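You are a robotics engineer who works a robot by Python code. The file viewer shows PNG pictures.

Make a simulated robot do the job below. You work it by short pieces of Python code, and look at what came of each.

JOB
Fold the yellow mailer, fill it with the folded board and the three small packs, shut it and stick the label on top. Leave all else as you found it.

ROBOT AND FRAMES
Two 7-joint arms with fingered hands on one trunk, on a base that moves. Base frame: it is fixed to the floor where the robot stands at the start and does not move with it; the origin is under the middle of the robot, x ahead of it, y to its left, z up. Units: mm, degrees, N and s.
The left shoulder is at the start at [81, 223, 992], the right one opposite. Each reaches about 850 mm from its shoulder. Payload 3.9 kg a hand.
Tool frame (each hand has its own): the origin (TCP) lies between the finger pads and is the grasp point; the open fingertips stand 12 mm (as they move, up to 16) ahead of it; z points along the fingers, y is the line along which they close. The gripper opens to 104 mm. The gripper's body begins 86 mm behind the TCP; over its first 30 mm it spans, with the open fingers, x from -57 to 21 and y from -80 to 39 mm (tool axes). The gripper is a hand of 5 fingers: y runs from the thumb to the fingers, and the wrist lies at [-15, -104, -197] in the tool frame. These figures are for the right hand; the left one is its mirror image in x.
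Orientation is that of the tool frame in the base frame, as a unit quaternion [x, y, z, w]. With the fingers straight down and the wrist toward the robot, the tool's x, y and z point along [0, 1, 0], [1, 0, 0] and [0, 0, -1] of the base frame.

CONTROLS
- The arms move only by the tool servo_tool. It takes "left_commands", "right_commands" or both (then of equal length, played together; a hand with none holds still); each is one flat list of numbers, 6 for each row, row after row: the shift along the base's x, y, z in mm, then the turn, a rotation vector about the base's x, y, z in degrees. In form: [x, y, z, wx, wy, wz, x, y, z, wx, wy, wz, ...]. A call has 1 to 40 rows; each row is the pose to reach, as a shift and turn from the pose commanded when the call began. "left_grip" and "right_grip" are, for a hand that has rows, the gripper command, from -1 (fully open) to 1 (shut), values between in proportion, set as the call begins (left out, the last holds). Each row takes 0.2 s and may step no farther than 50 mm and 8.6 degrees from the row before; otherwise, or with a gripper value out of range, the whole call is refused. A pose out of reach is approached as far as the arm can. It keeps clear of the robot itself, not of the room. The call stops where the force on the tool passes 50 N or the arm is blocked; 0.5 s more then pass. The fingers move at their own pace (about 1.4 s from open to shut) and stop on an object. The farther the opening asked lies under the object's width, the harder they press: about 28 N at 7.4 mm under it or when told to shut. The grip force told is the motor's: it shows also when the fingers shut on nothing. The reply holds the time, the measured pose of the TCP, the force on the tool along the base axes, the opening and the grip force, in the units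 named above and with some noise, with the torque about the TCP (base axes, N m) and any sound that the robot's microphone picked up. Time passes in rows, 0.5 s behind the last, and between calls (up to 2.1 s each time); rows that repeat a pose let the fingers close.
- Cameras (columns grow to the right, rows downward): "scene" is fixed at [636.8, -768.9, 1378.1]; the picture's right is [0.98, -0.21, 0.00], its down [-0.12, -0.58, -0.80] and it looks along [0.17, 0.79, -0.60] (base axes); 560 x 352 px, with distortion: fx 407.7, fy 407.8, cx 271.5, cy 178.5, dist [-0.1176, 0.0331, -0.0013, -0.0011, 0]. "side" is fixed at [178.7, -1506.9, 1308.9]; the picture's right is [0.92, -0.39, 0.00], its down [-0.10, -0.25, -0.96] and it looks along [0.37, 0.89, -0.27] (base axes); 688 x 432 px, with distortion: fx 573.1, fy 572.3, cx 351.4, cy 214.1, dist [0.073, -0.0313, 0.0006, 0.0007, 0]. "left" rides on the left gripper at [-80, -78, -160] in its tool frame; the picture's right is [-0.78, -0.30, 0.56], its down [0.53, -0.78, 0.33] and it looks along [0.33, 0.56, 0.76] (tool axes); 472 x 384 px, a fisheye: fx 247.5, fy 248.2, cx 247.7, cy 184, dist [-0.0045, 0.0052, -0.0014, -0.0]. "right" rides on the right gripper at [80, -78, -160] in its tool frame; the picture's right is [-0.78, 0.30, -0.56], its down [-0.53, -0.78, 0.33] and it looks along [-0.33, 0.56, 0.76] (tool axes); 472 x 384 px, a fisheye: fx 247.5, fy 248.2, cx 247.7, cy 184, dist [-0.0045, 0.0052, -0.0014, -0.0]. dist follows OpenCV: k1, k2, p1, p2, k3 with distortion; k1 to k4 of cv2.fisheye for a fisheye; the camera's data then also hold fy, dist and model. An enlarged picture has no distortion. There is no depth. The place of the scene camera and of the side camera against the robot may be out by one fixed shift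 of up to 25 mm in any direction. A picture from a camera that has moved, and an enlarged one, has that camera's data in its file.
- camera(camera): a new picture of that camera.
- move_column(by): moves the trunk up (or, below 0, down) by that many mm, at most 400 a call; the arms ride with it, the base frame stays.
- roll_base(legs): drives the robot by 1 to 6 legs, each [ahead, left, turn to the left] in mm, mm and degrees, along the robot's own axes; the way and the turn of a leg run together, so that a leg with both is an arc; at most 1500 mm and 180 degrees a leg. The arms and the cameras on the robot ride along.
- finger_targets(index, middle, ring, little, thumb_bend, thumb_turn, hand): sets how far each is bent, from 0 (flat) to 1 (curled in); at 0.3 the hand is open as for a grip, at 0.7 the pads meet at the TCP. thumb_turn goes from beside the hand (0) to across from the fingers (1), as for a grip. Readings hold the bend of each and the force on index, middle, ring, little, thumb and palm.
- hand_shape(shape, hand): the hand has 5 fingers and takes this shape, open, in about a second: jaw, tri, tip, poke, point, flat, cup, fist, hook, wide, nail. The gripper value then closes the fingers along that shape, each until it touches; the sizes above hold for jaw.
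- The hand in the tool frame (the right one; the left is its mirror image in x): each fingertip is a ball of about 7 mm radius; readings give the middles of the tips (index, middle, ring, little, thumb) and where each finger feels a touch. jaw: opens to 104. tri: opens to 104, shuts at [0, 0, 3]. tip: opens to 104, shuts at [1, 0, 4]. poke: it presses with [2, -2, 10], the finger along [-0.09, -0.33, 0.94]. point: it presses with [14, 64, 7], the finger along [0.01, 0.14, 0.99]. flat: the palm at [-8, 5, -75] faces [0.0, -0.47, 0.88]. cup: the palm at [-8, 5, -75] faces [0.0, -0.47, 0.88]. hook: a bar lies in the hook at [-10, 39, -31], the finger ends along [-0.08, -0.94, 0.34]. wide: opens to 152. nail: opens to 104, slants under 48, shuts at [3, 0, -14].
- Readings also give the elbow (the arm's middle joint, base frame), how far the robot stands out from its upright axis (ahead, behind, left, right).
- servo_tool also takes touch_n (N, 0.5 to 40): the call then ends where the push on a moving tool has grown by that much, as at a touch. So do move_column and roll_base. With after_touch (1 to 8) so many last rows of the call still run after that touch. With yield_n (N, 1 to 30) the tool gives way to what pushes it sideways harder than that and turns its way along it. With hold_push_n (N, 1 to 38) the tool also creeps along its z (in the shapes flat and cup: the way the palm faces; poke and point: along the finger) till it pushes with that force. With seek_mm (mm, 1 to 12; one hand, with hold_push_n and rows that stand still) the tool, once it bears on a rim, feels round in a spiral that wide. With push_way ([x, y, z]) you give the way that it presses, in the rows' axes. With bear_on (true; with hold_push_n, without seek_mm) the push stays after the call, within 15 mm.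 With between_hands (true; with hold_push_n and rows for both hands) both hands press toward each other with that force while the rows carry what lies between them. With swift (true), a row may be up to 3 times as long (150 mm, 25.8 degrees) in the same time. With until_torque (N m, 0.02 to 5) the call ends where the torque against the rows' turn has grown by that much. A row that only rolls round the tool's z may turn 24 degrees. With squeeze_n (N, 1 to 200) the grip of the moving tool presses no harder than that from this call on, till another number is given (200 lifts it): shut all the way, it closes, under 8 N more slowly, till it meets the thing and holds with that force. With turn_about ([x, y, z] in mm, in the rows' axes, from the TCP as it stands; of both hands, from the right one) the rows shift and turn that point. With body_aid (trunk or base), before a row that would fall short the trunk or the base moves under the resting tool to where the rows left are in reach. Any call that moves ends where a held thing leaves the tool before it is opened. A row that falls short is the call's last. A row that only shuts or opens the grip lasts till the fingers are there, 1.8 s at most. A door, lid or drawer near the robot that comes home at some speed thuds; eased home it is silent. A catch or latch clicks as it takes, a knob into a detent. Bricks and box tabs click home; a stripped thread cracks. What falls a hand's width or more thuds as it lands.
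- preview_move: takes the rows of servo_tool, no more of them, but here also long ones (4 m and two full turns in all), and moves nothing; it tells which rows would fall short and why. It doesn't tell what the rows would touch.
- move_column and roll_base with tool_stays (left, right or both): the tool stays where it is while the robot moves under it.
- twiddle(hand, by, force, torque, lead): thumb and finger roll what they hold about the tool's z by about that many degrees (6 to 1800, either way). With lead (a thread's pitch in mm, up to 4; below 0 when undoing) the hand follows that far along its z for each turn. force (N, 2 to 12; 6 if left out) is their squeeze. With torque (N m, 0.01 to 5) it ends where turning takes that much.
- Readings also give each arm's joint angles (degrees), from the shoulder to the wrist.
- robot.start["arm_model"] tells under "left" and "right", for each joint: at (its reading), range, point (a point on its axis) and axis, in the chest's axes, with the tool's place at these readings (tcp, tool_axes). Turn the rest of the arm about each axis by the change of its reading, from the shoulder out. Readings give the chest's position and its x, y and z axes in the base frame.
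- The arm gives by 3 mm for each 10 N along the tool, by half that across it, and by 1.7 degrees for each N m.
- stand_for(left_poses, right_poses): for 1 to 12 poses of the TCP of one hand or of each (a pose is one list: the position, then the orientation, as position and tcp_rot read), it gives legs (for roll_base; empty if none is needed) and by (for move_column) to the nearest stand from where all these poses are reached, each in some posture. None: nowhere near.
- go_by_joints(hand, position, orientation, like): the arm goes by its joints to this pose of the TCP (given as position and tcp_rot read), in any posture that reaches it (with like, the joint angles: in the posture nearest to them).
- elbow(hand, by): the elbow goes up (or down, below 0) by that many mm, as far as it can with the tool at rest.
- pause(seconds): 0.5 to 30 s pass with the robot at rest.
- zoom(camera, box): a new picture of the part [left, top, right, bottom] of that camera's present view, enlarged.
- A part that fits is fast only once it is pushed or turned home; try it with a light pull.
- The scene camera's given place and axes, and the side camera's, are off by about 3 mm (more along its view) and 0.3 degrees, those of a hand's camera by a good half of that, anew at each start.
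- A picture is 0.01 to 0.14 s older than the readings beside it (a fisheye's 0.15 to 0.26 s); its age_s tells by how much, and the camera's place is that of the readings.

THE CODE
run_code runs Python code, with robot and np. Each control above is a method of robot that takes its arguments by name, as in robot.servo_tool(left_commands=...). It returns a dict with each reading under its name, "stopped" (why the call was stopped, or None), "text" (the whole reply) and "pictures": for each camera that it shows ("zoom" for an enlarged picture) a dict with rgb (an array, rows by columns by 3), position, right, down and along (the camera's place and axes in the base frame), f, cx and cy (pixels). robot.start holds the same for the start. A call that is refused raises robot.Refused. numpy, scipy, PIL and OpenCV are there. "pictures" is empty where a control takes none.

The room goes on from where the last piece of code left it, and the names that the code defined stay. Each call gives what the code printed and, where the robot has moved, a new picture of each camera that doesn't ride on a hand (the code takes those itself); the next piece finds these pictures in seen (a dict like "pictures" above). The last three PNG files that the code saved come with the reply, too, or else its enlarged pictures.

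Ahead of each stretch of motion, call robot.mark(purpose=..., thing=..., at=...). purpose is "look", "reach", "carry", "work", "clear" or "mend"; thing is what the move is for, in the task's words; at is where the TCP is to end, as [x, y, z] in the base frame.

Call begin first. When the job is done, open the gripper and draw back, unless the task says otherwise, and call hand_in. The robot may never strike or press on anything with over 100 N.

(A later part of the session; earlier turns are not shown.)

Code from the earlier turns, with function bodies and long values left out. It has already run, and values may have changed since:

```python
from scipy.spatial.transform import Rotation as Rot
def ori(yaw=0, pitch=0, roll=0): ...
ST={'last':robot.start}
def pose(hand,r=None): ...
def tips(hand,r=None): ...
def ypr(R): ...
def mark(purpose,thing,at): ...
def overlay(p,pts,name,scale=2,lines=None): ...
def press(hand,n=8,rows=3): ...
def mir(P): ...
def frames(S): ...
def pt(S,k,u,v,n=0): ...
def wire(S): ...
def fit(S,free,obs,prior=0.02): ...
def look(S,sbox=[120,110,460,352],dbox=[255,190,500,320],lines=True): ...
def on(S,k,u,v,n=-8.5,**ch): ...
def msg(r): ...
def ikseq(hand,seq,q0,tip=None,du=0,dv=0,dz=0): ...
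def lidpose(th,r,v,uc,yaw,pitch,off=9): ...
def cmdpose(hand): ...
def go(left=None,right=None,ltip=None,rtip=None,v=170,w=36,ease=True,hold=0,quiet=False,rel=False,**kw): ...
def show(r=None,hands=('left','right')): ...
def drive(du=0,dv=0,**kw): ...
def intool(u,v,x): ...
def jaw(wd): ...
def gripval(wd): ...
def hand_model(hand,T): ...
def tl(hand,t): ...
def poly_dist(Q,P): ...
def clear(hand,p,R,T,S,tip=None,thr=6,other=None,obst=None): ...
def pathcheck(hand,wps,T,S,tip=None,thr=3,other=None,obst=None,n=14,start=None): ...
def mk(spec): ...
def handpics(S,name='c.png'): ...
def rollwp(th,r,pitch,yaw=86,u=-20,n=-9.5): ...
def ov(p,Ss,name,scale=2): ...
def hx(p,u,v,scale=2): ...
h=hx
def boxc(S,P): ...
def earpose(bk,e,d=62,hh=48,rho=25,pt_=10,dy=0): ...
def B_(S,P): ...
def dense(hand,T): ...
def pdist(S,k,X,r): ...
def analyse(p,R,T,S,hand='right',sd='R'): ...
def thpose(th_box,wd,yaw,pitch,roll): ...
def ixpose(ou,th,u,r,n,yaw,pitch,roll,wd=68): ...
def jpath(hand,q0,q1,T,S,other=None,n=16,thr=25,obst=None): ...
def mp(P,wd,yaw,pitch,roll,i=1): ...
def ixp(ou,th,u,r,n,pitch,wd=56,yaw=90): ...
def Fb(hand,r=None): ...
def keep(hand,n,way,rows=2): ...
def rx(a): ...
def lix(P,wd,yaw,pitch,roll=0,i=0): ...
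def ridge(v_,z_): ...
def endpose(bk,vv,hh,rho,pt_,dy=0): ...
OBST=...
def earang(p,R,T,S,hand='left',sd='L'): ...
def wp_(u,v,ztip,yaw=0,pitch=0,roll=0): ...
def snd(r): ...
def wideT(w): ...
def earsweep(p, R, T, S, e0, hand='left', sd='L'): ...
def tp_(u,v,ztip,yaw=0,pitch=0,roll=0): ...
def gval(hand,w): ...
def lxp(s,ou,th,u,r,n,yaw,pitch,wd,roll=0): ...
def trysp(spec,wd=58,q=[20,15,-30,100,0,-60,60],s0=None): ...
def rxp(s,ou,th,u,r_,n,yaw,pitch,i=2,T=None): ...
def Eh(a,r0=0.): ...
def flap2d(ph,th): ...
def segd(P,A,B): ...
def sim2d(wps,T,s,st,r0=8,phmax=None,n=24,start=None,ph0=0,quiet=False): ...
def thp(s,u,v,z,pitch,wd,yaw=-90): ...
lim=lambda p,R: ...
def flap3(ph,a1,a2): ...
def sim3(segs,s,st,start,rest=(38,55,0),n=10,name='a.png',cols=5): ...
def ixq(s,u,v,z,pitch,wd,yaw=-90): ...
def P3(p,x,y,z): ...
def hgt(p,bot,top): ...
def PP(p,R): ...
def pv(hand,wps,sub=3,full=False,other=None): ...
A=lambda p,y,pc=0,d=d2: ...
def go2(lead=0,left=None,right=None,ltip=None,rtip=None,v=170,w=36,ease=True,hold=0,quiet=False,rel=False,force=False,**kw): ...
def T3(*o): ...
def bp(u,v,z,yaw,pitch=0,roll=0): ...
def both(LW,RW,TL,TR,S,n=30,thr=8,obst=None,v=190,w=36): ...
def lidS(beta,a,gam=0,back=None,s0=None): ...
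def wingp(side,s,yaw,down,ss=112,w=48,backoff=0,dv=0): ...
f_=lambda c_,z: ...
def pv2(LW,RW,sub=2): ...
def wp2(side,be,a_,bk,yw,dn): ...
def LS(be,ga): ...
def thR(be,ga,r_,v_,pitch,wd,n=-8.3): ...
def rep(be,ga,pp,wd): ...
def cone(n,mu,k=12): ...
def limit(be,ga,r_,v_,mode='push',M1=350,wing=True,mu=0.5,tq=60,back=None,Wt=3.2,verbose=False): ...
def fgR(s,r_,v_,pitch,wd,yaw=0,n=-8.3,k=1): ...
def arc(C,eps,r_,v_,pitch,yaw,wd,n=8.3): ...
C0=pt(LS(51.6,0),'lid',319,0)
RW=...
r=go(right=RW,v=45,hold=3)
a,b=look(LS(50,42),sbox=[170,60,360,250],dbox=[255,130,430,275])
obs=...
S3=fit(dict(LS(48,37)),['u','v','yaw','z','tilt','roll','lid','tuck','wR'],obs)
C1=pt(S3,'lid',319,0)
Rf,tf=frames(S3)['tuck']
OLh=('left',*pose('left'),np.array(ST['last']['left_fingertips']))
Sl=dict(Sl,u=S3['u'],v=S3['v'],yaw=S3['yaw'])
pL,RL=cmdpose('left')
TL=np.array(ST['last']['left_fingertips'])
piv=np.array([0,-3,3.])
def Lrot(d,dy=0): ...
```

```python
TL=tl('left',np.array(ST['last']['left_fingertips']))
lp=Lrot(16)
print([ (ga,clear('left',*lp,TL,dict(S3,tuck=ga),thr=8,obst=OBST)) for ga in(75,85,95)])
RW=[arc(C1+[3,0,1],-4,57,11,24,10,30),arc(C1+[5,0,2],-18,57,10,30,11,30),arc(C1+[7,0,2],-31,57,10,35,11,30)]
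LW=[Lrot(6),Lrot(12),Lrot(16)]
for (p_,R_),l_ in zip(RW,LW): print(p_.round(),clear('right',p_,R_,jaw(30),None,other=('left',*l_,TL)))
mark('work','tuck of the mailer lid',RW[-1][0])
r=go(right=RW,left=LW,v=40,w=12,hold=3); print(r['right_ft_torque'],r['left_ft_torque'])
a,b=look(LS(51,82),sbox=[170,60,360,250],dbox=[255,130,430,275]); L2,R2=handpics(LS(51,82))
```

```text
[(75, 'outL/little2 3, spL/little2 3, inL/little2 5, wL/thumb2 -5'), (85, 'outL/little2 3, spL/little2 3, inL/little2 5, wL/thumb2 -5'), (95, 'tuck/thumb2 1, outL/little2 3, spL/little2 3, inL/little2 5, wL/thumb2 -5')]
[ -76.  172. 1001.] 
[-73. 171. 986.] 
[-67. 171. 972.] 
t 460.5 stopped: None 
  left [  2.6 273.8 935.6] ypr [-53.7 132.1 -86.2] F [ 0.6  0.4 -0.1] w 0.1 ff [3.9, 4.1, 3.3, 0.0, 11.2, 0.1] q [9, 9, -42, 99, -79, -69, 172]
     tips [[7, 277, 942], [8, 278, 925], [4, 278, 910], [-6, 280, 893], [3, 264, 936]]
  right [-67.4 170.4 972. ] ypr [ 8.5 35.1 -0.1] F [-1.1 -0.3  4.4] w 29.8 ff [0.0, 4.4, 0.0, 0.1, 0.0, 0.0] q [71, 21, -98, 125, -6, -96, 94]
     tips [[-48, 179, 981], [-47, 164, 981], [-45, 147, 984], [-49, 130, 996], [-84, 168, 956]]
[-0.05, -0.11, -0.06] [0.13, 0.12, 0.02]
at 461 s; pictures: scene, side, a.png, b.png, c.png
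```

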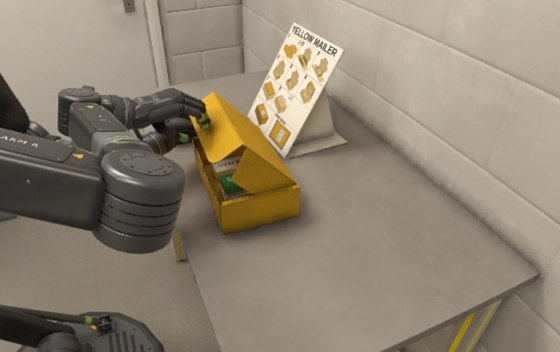

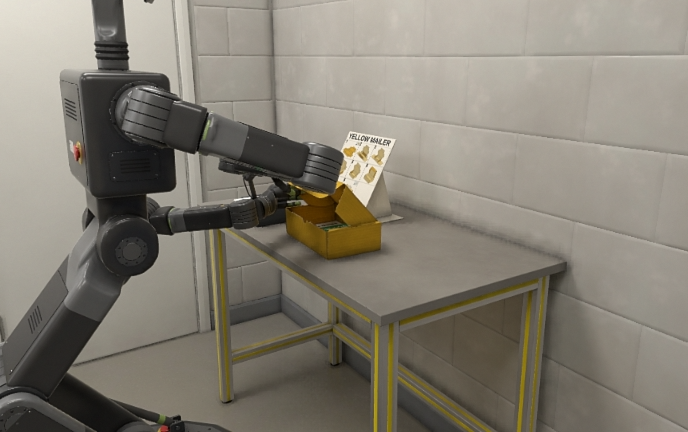

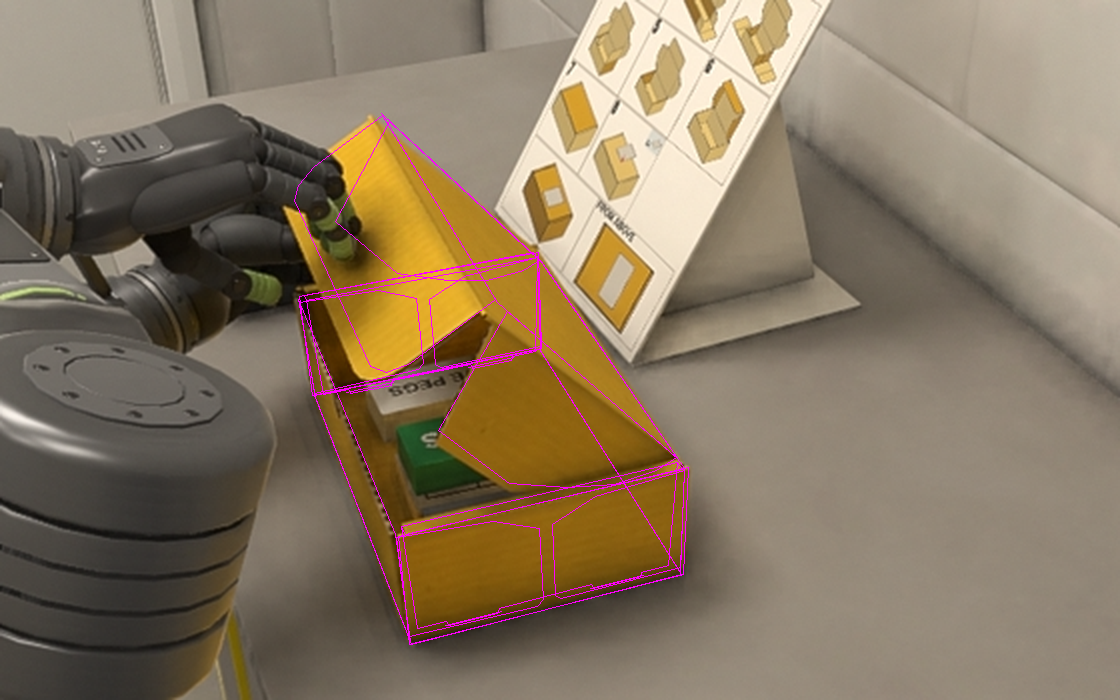

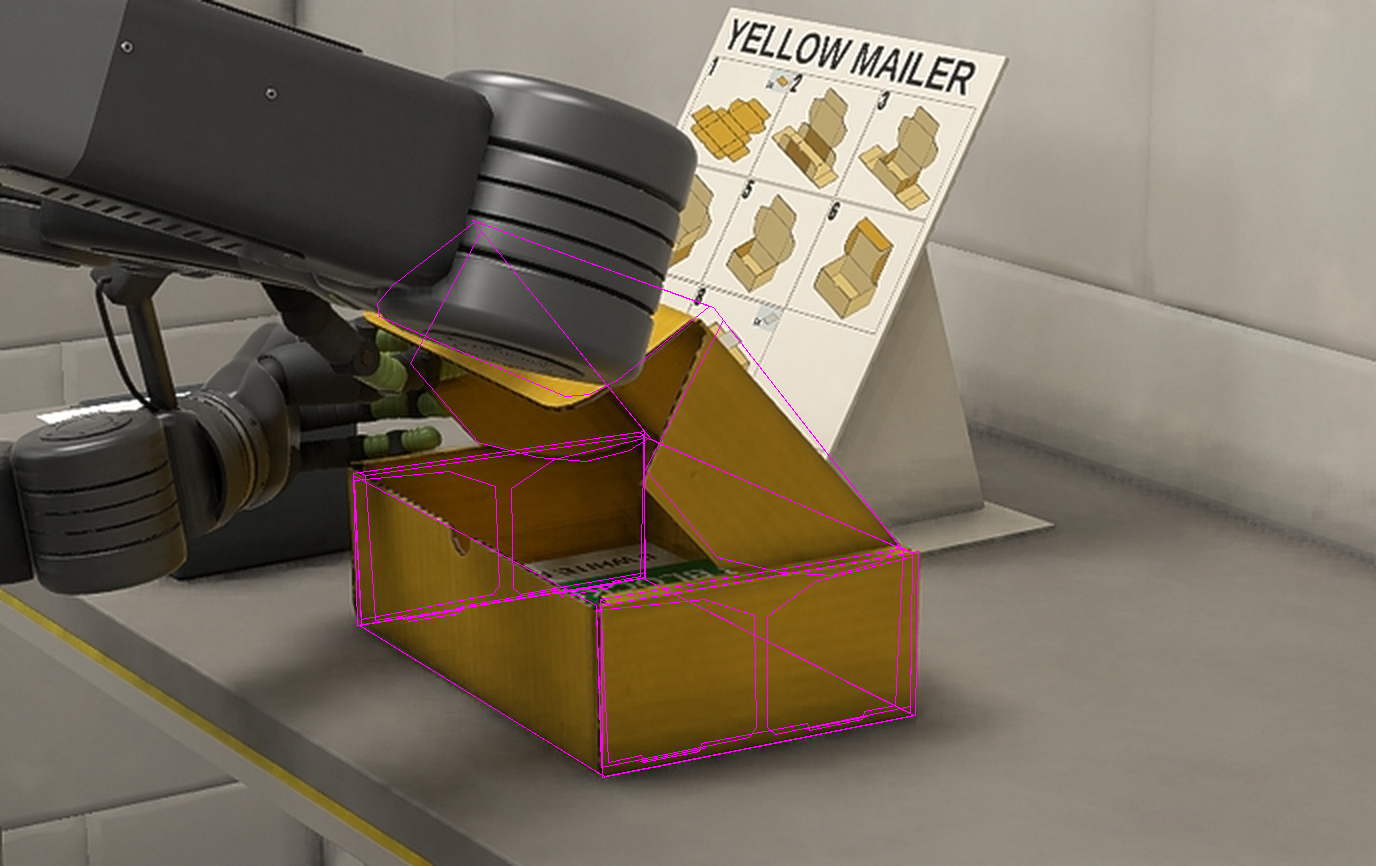

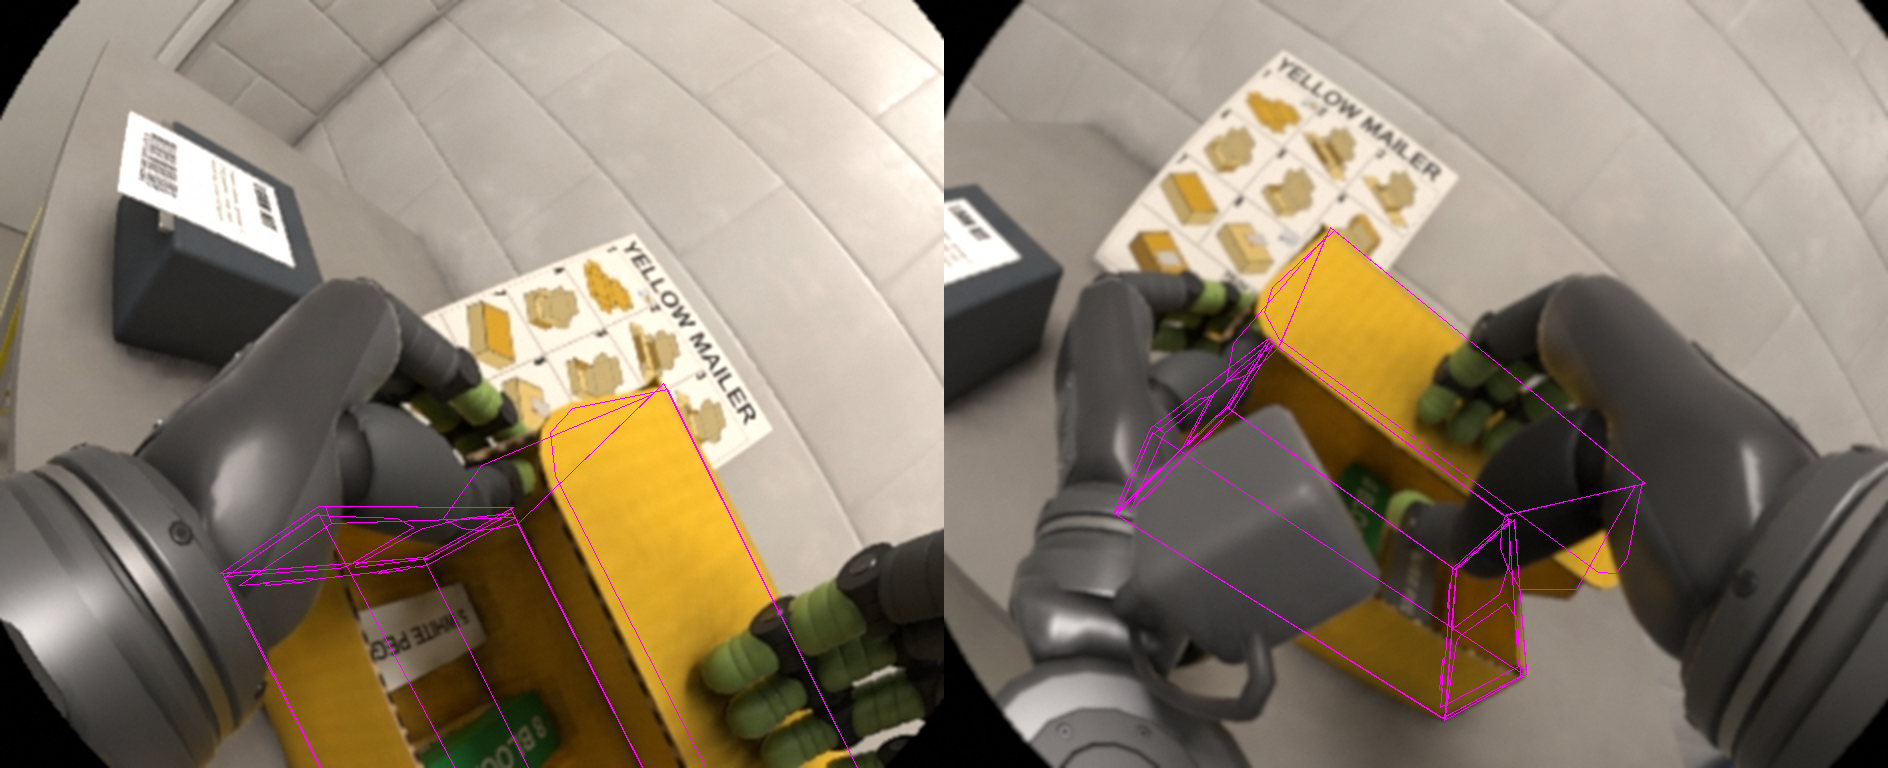

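```python
obs=[(h(b,603,776),'base',(-81.5,-128)),(h(b,916,714),'base',(81.5,-128)),(h(b,356,617),'base',(-81.5,128)),(h(b,349,468),'front',(-160,125.5)),(h(b,897,546),'lid',(159,-117)),(h(b,700,321),'lid',(319,-117)),(h(b,642,484),'wR',(288,-187)),(h(b,565,407),'tuck',(385,-108)),
(h(a,412,644),'base',(-81.5,-128)),(h(a,686,575),'base',(81.5,-128)),(h(a,484,314),'lid',(319,-117)),(h(a,372,117),'lid',(319,117)),(h(a,437,441),'wR',(288,-187)),(h(a,366,379),'tuck',(385,-108)),(h(a,535,245),'lid',(159,117)),(h(L2,660,383),'lid',(319,117))]
S4=fit(dict(LS(48,80)),['u','v','yaw','z','tilt','roll','lid','tuck','wR'],obs)
overlay(a,None,'a.png',2,wire(S4)); overlay(b,None,'b.png',2,wire(S4)); handpics(S4)
C1=pt(S4,'lid',319,0); print(C1.round(1),pt(S4,'tuck',391,15).round())
Rf,tf=frames(S4)['tuck']; print(((tips('right')-tf)@Rf).round())
TL=tl('left',np.array(ST['last']['left_fingertips'])); OLh=('left',*pose('left'),TL); print(clear(*OLh[:1],*OLh[1:],S4,thr=8))
```

```text
rms 1.57 {'u': 30.9, 'v': 152.6, 'yaw': -2.6, 'front': 88.6, 'back': 90.5, 'lid': 41.0, 'z': 2.3, 'tuck': 75.3, 'wR': 88.0, 'ebR': 90, 'efR': 87.2, 'outR': 90, 'rollR': 180, 'ebL': 90, 'tilt': -1.0, 'roll': 1.2, 'efL': 90, 'outL': 90, 'rollL': 180, 'wL': 89}
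[   2.1  149.8 1000.1] [-61. 168. 967.]
[[374.  27.  -7.]
 [372.  12.  -6.]
 [368.  -5.  -8.]
 [365. -22. -20.]
 [416.  14.  -1.]]
efL/little2 5, outL/little2 -0, spL/little2 -0, inL/little2 2, wL/thumb2 -5
at 461 s; pictures: a.png, b.png, c.png
```

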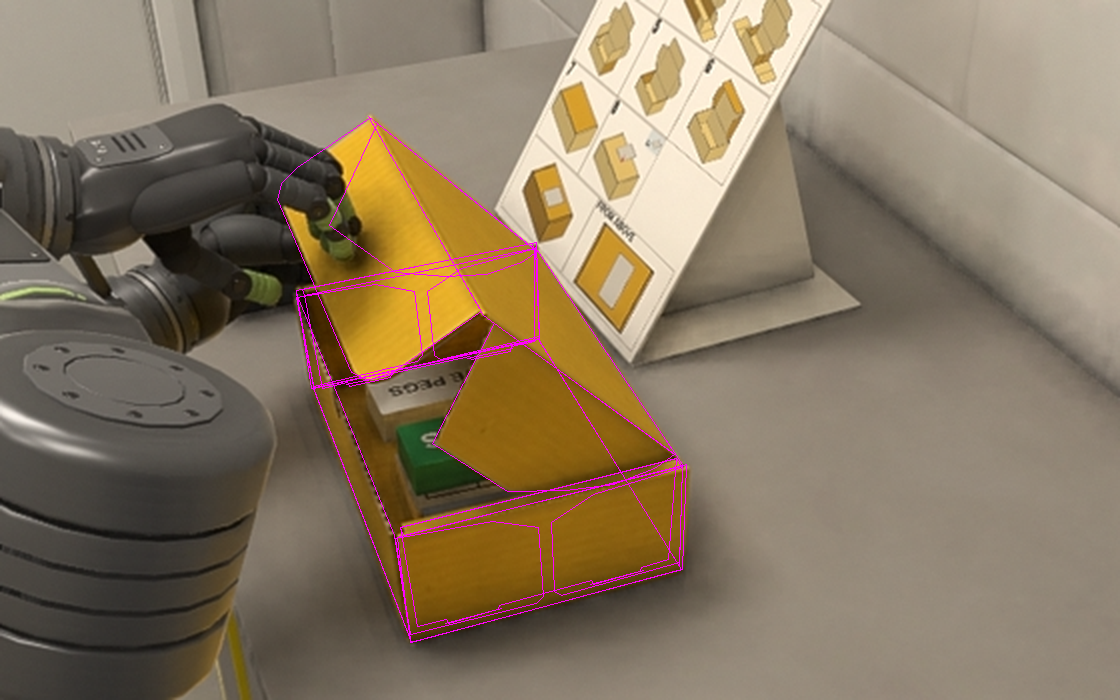

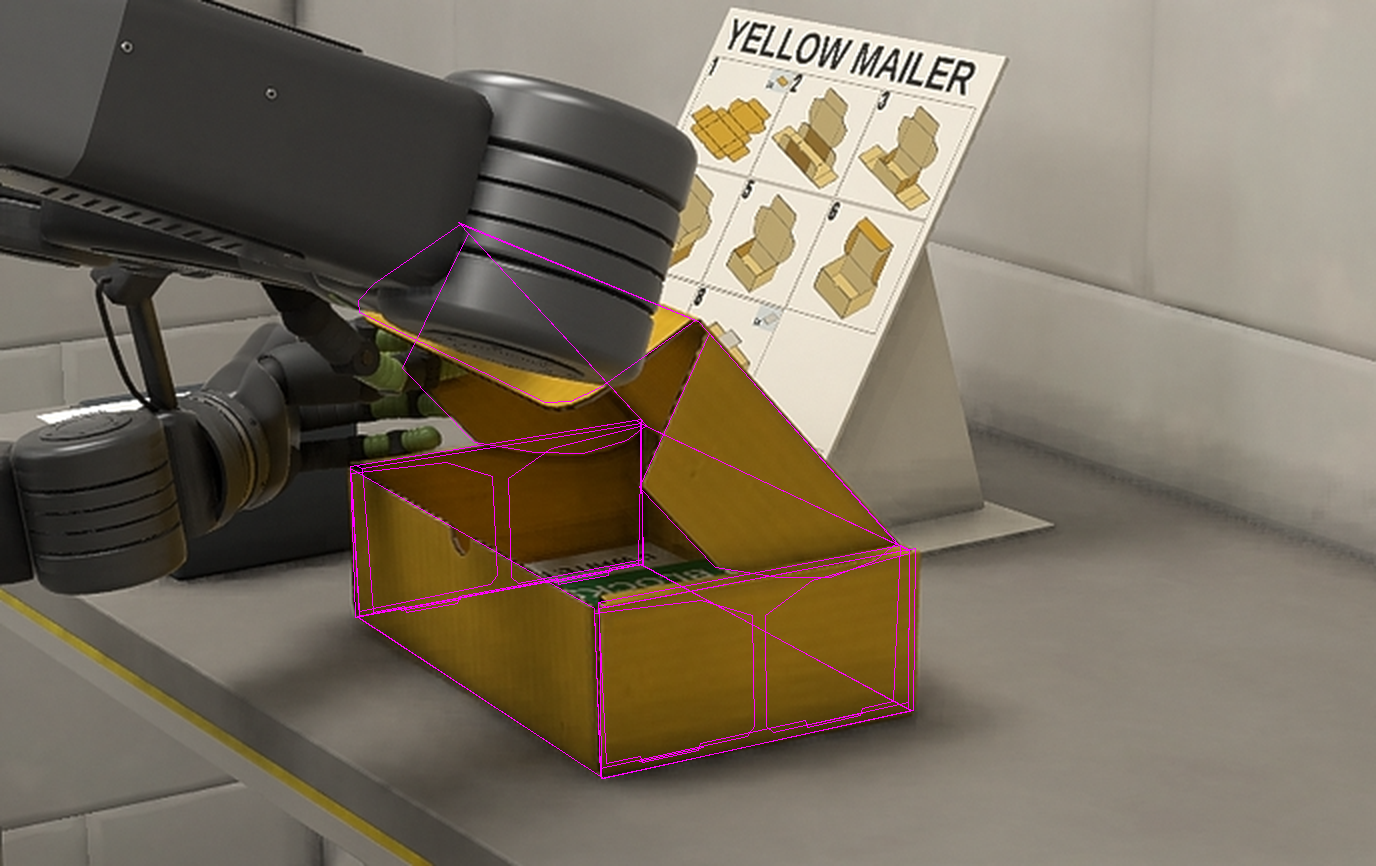

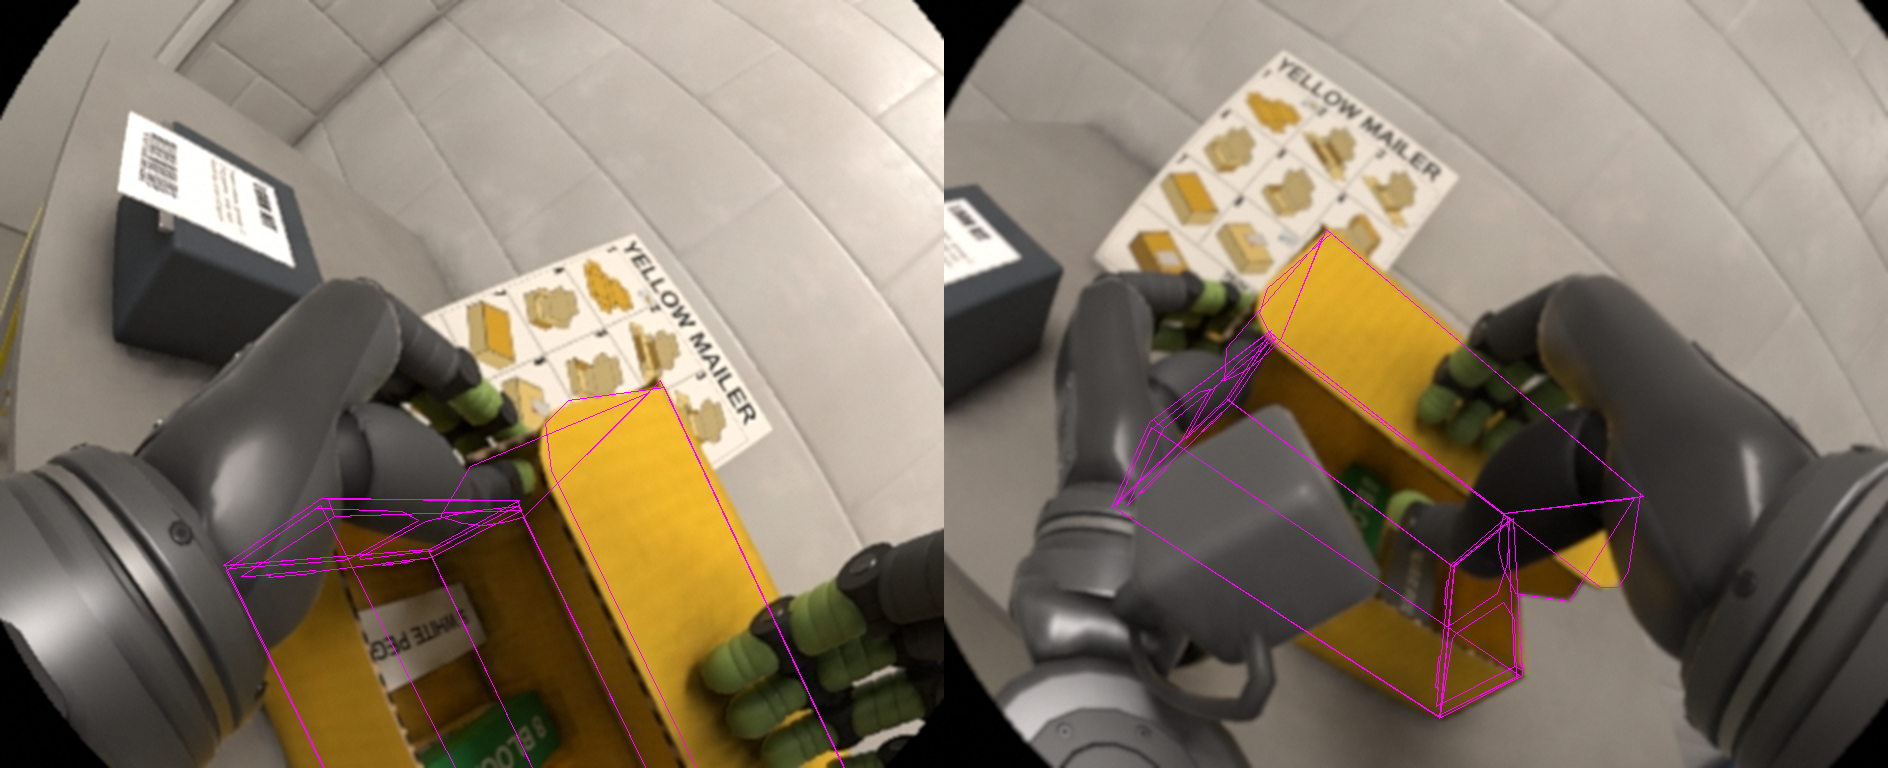

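```python
Sl=dict(Sl,u=29.5,v=151,yaw=-2.2)
s58=LS(51,58)
RW=[(np.array([-70,168,1000.]),ori(5,26)),(np.array([-48,164,1026.]),ori(0,13)),thR(51,50,58,8,6,66)]
pathcheck('right',RW,jaw(66),s58,other=OLh); print(RW[-1][0].round())
for be,ga,r_,p_ in((51,58,58,6),(50,70,58,5),(49,80,57,5),(49,88,56,4)):
    rep(be,ga,thR(be,ga,r_,8,p_,66),66)
pv('right',RW+[thR(49,88,56,8,4,66)])
```

```text
right path: ['1/14: tuck/middle2 -9', '2/14: tuck/middle2 -3', '3/14: tuck/middle2 2']
[  -7.  160. 1019.]
(51, 58) TCP [-38.   8. 210.] th [-78.   8. 203.] mid s 152 gap 14.0 tucktip [-91.  -0. 193.] tuck/thumb2 -1
(50, 70) TCP [-39.   8. 194.] th [-79.   8. 188.] mid s 140 gap 5.5 tucktip [-90.  -0. 175.] tuck/thumb2 -1
(49, 80) TCP [-37.   8. 182.] th [-77.   8. 176.] mid s 129 gap 1.6 tucktip [-86.  -0. 161.] lid/middle2 1, tuck/thumb2 -1
(49, 88) TCP [-32.   8. 175.] th [-73.   8. 169.] mid s 120 gap -0.3 tucktip [-80.  -0. 153.] lid/middle2 -1, tuck/thumb2 -1
right 12 every row is in reach
at 461 s; pictures: scene, side
```

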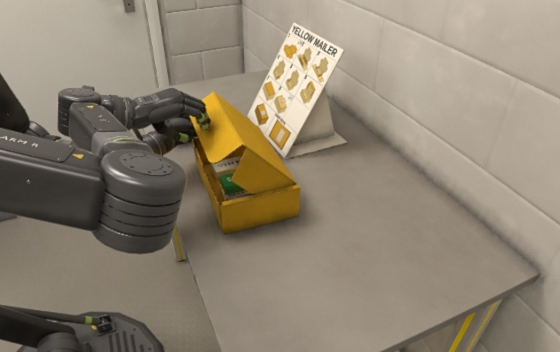

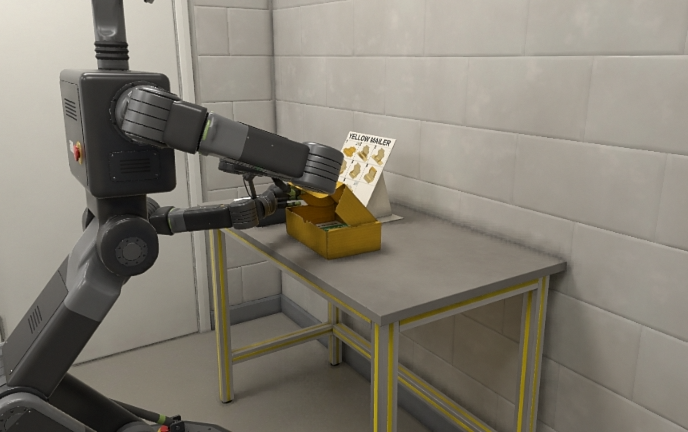

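```python
RW=[(np.array([-70,168,1003.]),ori(5,26)),(np.array([-45,164,1034.]),ori(0,13)),thR(51,43,58,8,6,66)]
mark('reach','tuck and lid of the mailer',RW[-1][0])
r=go(right=RW,v=90,w=30,right_grip=gval('right',66)); show(r,['left']); print(r['left_ft_torque'])
a,b=look(s58,sbox=[170,60,360,250],dbox=[255,130,430,275]); L2,R2=handpics(s58)
```

```text
t 462.8 stopped: None 
  right [  -6.8  159.9 1025.9] ypr [-2.   5.5  0.2] F [-4.8 -3.1  1.8] w 69.1 ff [0.0, 0.0, 0.0, 0.0, 5.0, 0.0] q [79, 16, -74, 104, 38, -98, 78]
     tips [[34, 164, 1026], [33, 148, 1026], [31, 131, 1029], [32, 117, 1042], [-52, 160, 1018]]
t 462.8 stopped: None 
  left [  2.6 273.4 937. ] ypr [-55.3 133.9 -86. ] F [4.5 1.  1.1] w 0.1 ff [5.2, 4.7, 3.0, 0.0, 12.1, 0.0] q [9, 9, -42, 99, -79, -70, 172]
     tips [[7, 276, 944], [8, 277, 927], [4, 278, 911], [-6, 279, 894], [4, 263, 939]]
[0.08, 0.08, 0.12]
at 463 s; pictures: scene, side, a.png, b.png, c.png
```

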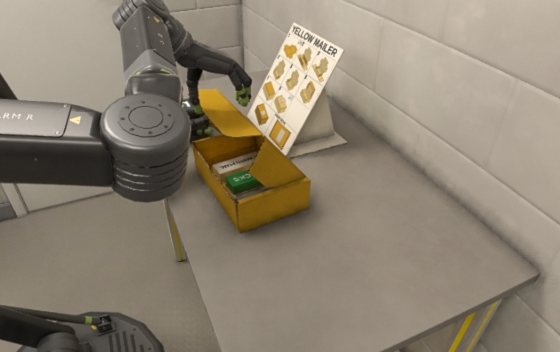

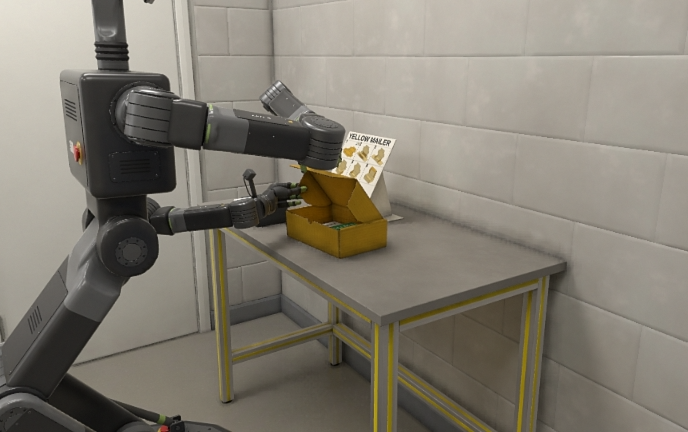

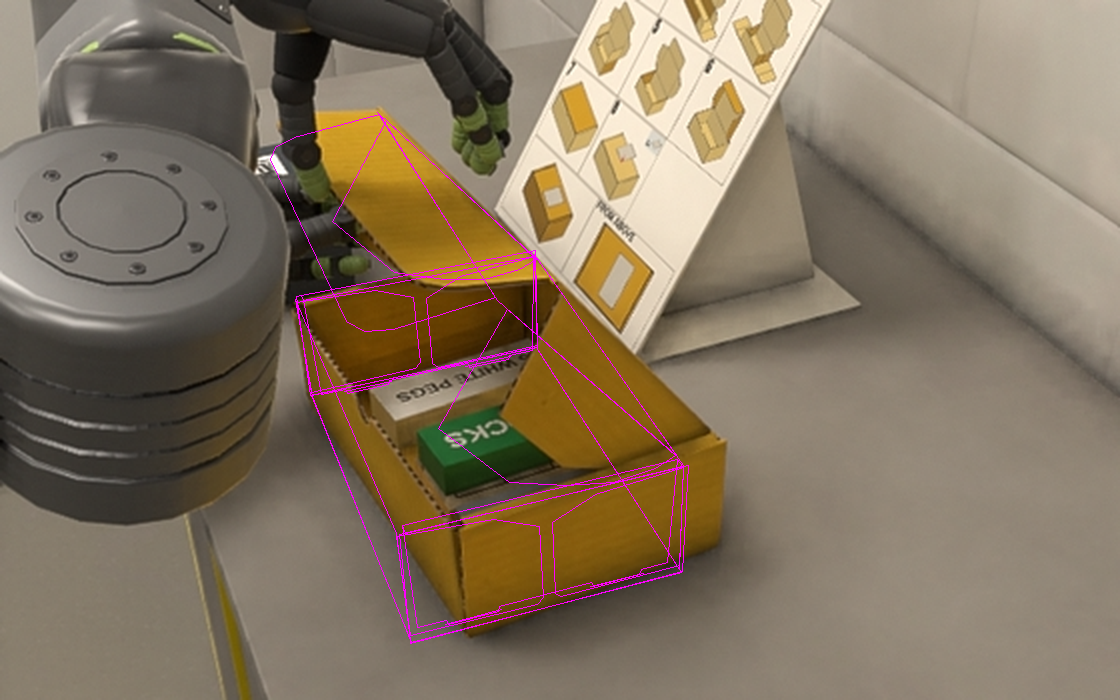

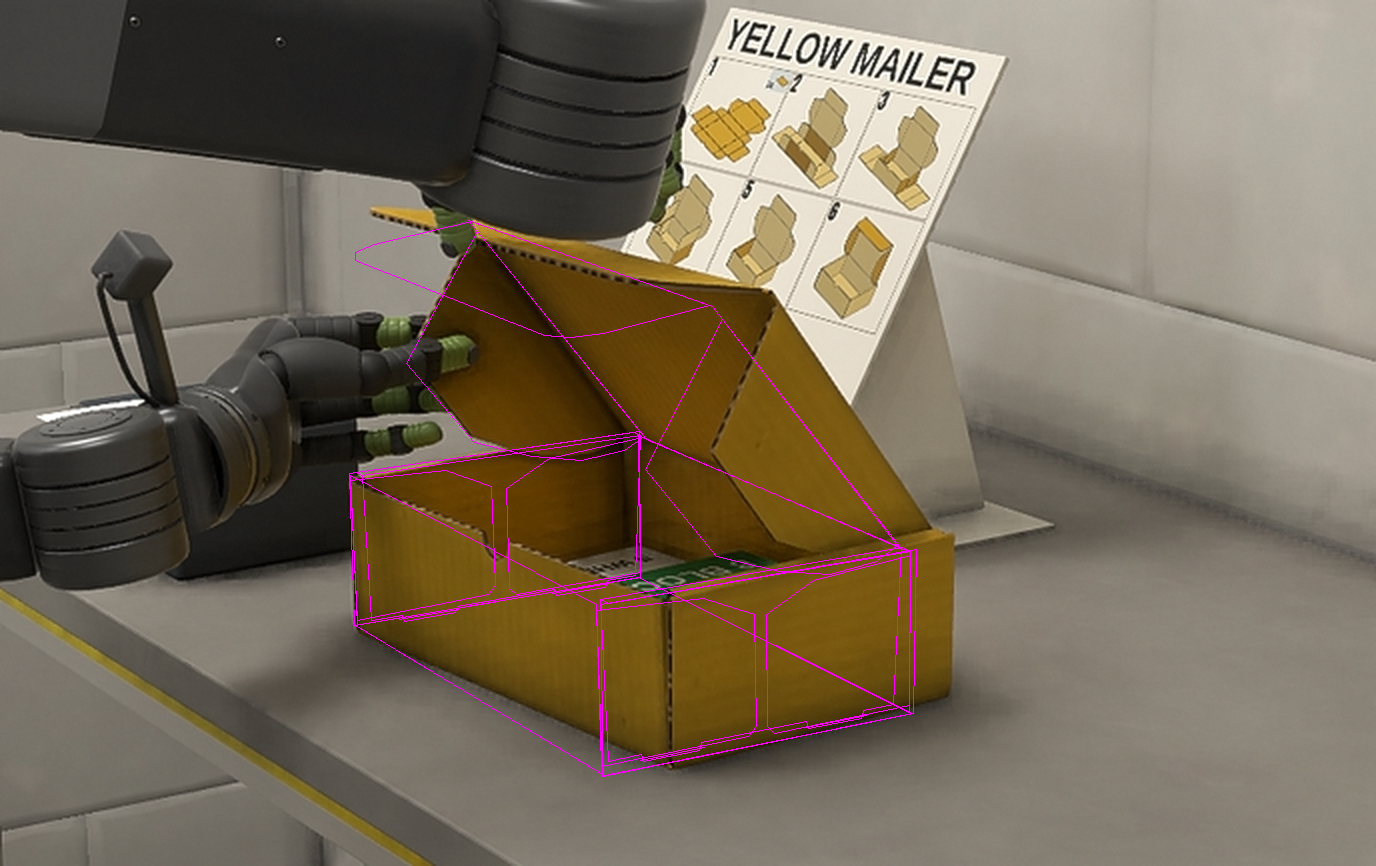

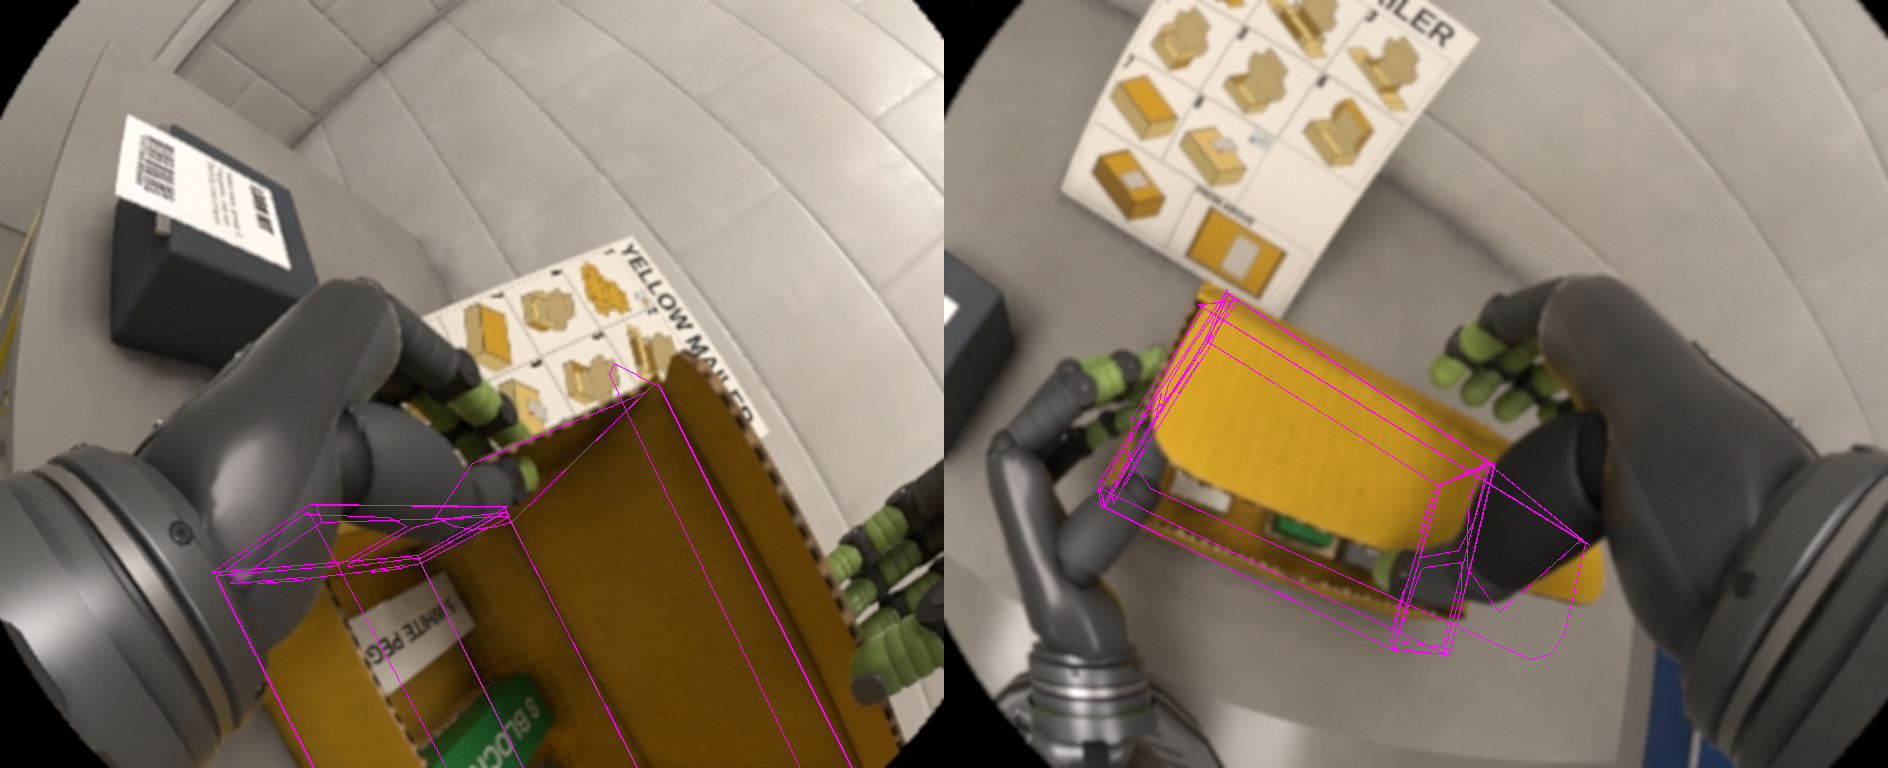

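```python
obs=[(h(b,669,768),'base',(-81.5,-128)),(h(b,949,697),'base',(81.5,-128)),(h(b,353,632),'base',(-81.5,128)),(h(b,669,597),'outR',(-82.5,-207)),(h(b,953,535),'outR',(82.5,-207)),(h(b,930,531),'lid',(159,-117)),(h(b,773,293),'lid',(319,-117)),(h(b,712,455),'wR',(288,-187)),(h(b,371,211),'tuck',(389,100)),(h(b,640,282),'tuck',(391,-95)),
(h(a,470,636),'base',(-81.5,-128)),(h(a,720,542),'base',(81.5,-128)),(h(a,726,440),'outR',(82.5,-207)),(h(a,463,527),'outR',(-82.5,-207)),(h(a,712,432),'lid',(159,-117)),(h(a,551,279),'lid',(319,-117)),(h(a,501,416),'wR',(288,-187)),(h(a,380,109),'lid',(319,117)),(h(a,428,284),'tuck',(385,-108))]
S5=fit(dict(LS(52,38)),['u','v','yaw','z','tilt','roll','lid','tuck','wR'],obs)
overlay(a,None,'a.png',2,wire(S5)); overlay(b,None,'b.png',2,wire(S5)); handpics(S5)
C1=pt(S5,'lid',319,0); print(C1.round(1),pt(S5,'tuck',391,15).round(),pt(S5,'base',81.5,128).round())
Rf,tf=frames(S5)['tuck']; print(((tips('right')-tf)@Rf).round())
Rf,tf=frames(S5)['wL']; print(((tips('left')-tf)@Rf).round())
```

```text
rms 2.27 {'u': 42.2, 'v': 154.2, 'yaw': 5.9, 'front': 88.6, 'back': 90.5, 'lid': 37.0, 'z': -0.3, 'tuck': 42.7, 'wR': 88.5, 'ebR': 90, 'efR': 87.2, 'outR': 90, 'rollR': 180, 'ebL': 90, 'tilt': 0.4, 'roll': 0.2, 'efL': 90, 'outL': 90, 'rollL': 180, 'wL': 89}
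[  27.2  151.9 1005.2] [ -45.  160. 1018.] [110. 290. 801.]
[[315.  11. -22.]
 [318.  -5. -21.]
 [321. -21. -24.]
 [325. -35. -37.]
 [398.  16.   1.]]
[[274. 161.  -8.]
 [260. 170.  -8.]
 [250. 183.  -9.]
 [242. 201. -11.]
 [273. 167.   5.]]
at 463 s; pictures: a.png, b.png, c.png
```

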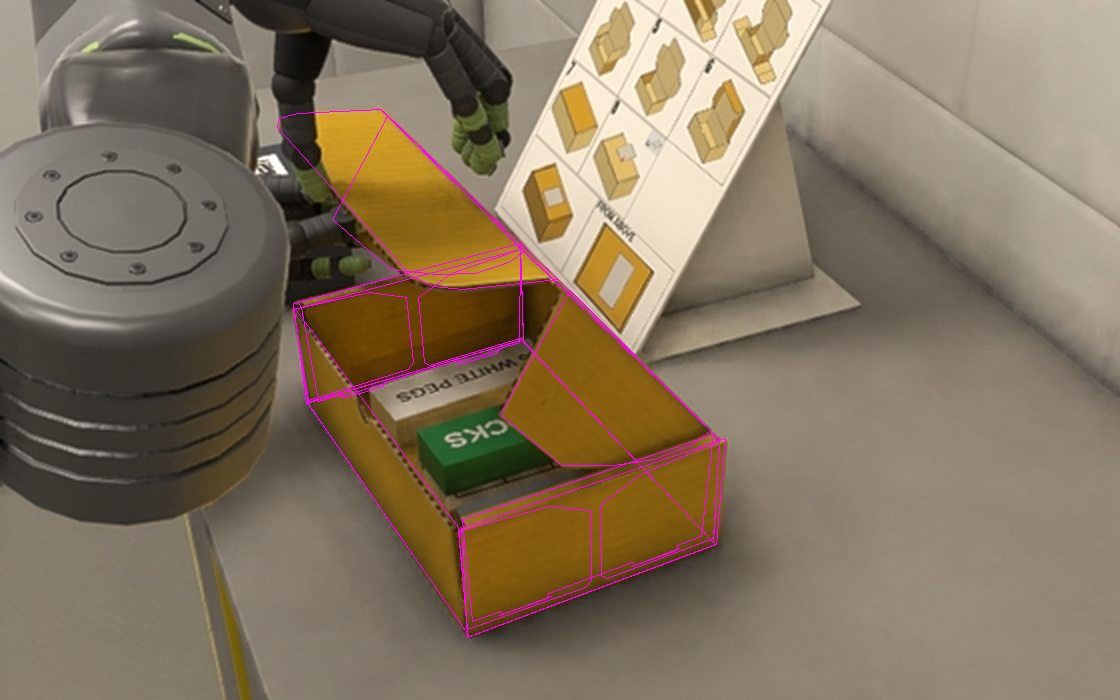

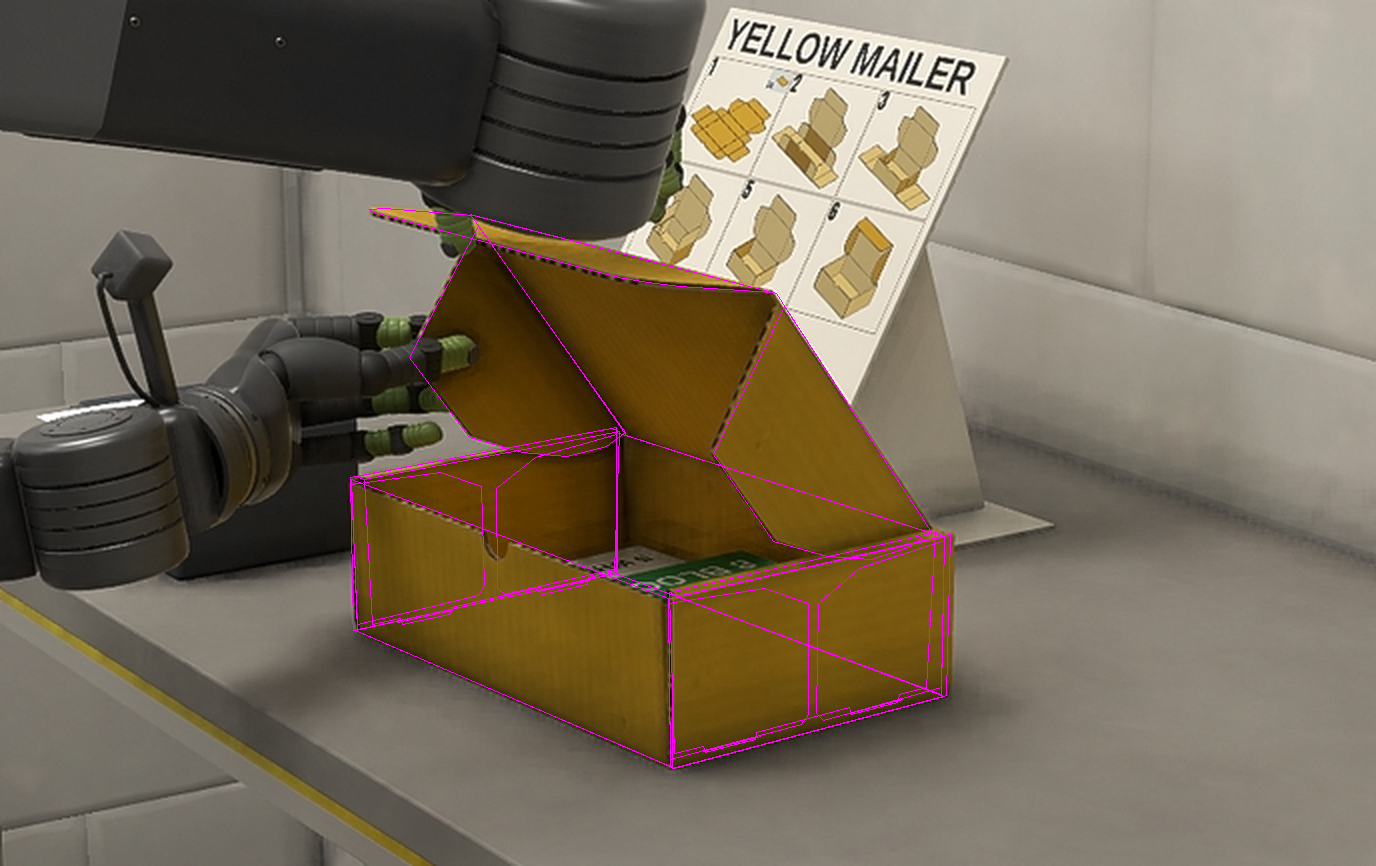

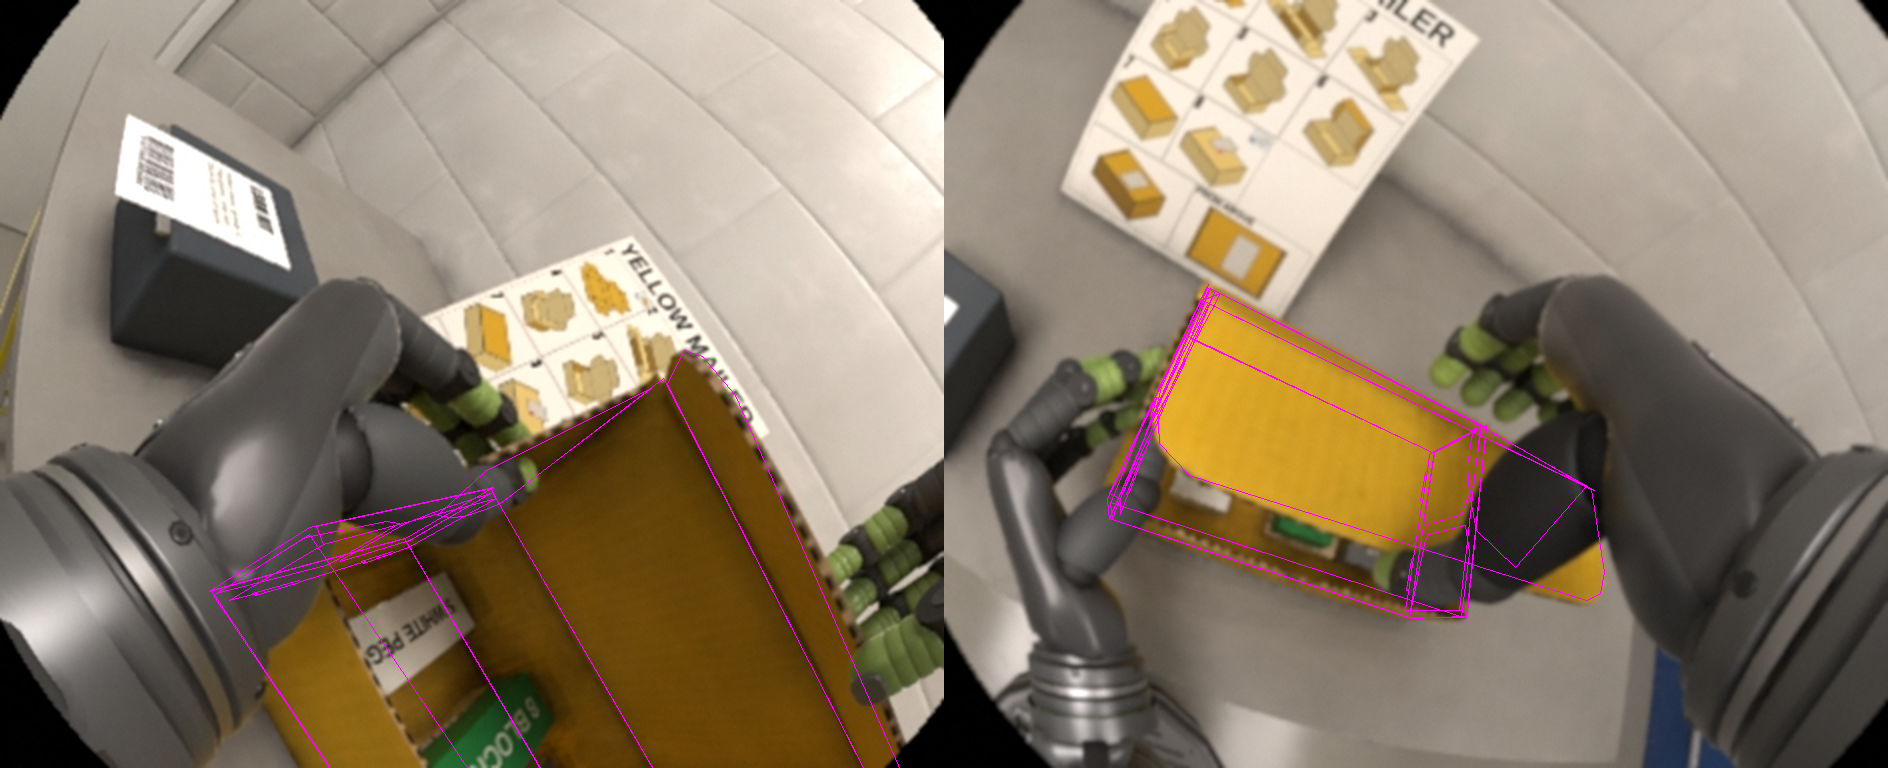

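```python
def thp(P,yaw,pitch,wd): 
    R=ori(yaw,pitch); return np.array(P,float)-R@jaw(wd)[4],R
RW=[thp((-58,160,1028),0,5,66),thp((-54,160,1043),2,5,66),thp((-37,160,1042),3,5,66)]
mark('mend','tuck of the mailer lid',RW[-1][0])
r=go(right=RW,v=60,w=30,hold=2); show(r,['left']); print(r['left_ft_torque'])
a,b=look(S5,sbox=[170,60,360,250],dbox=[255,130,430,275]); L2,R2=handpics(S5)
```

```text
t 464.6 stopped: None 
  right [   4.3  161.9 1048.3] ypr [ 3.  5. -0.] F [ 0.2  0.2 -0.1] w 66.3 ff [0.0, 0.1, 0.1, 0.0, 0.0, 0.0] q [81, 16, -72, 102, 42, -95, 71]
     tips [[44, 169, 1048], [45, 153, 1048], [45, 136, 1051], [47, 122, 1064], [-36, 160, 1041]]
t 464.6 stopped: None 
  left [  4.4 273.9 937.3] ypr [-54.4 133.  -86.1] F [1.  0.8 1.7] w 0.1 ff [5.6, 4.9, 3.1, 0.0, 13.1, 0.0] q [9, 9, -42, 99, -79, -70, 172]
     tips [[9, 277, 944], [9, 278, 927], [6, 278, 911], [-4, 280, 895], [5, 264, 938]]
[0.08, 0.05, 0.15]
at 465 s; pictures: scene, side, a.png, b.png, c.png
```

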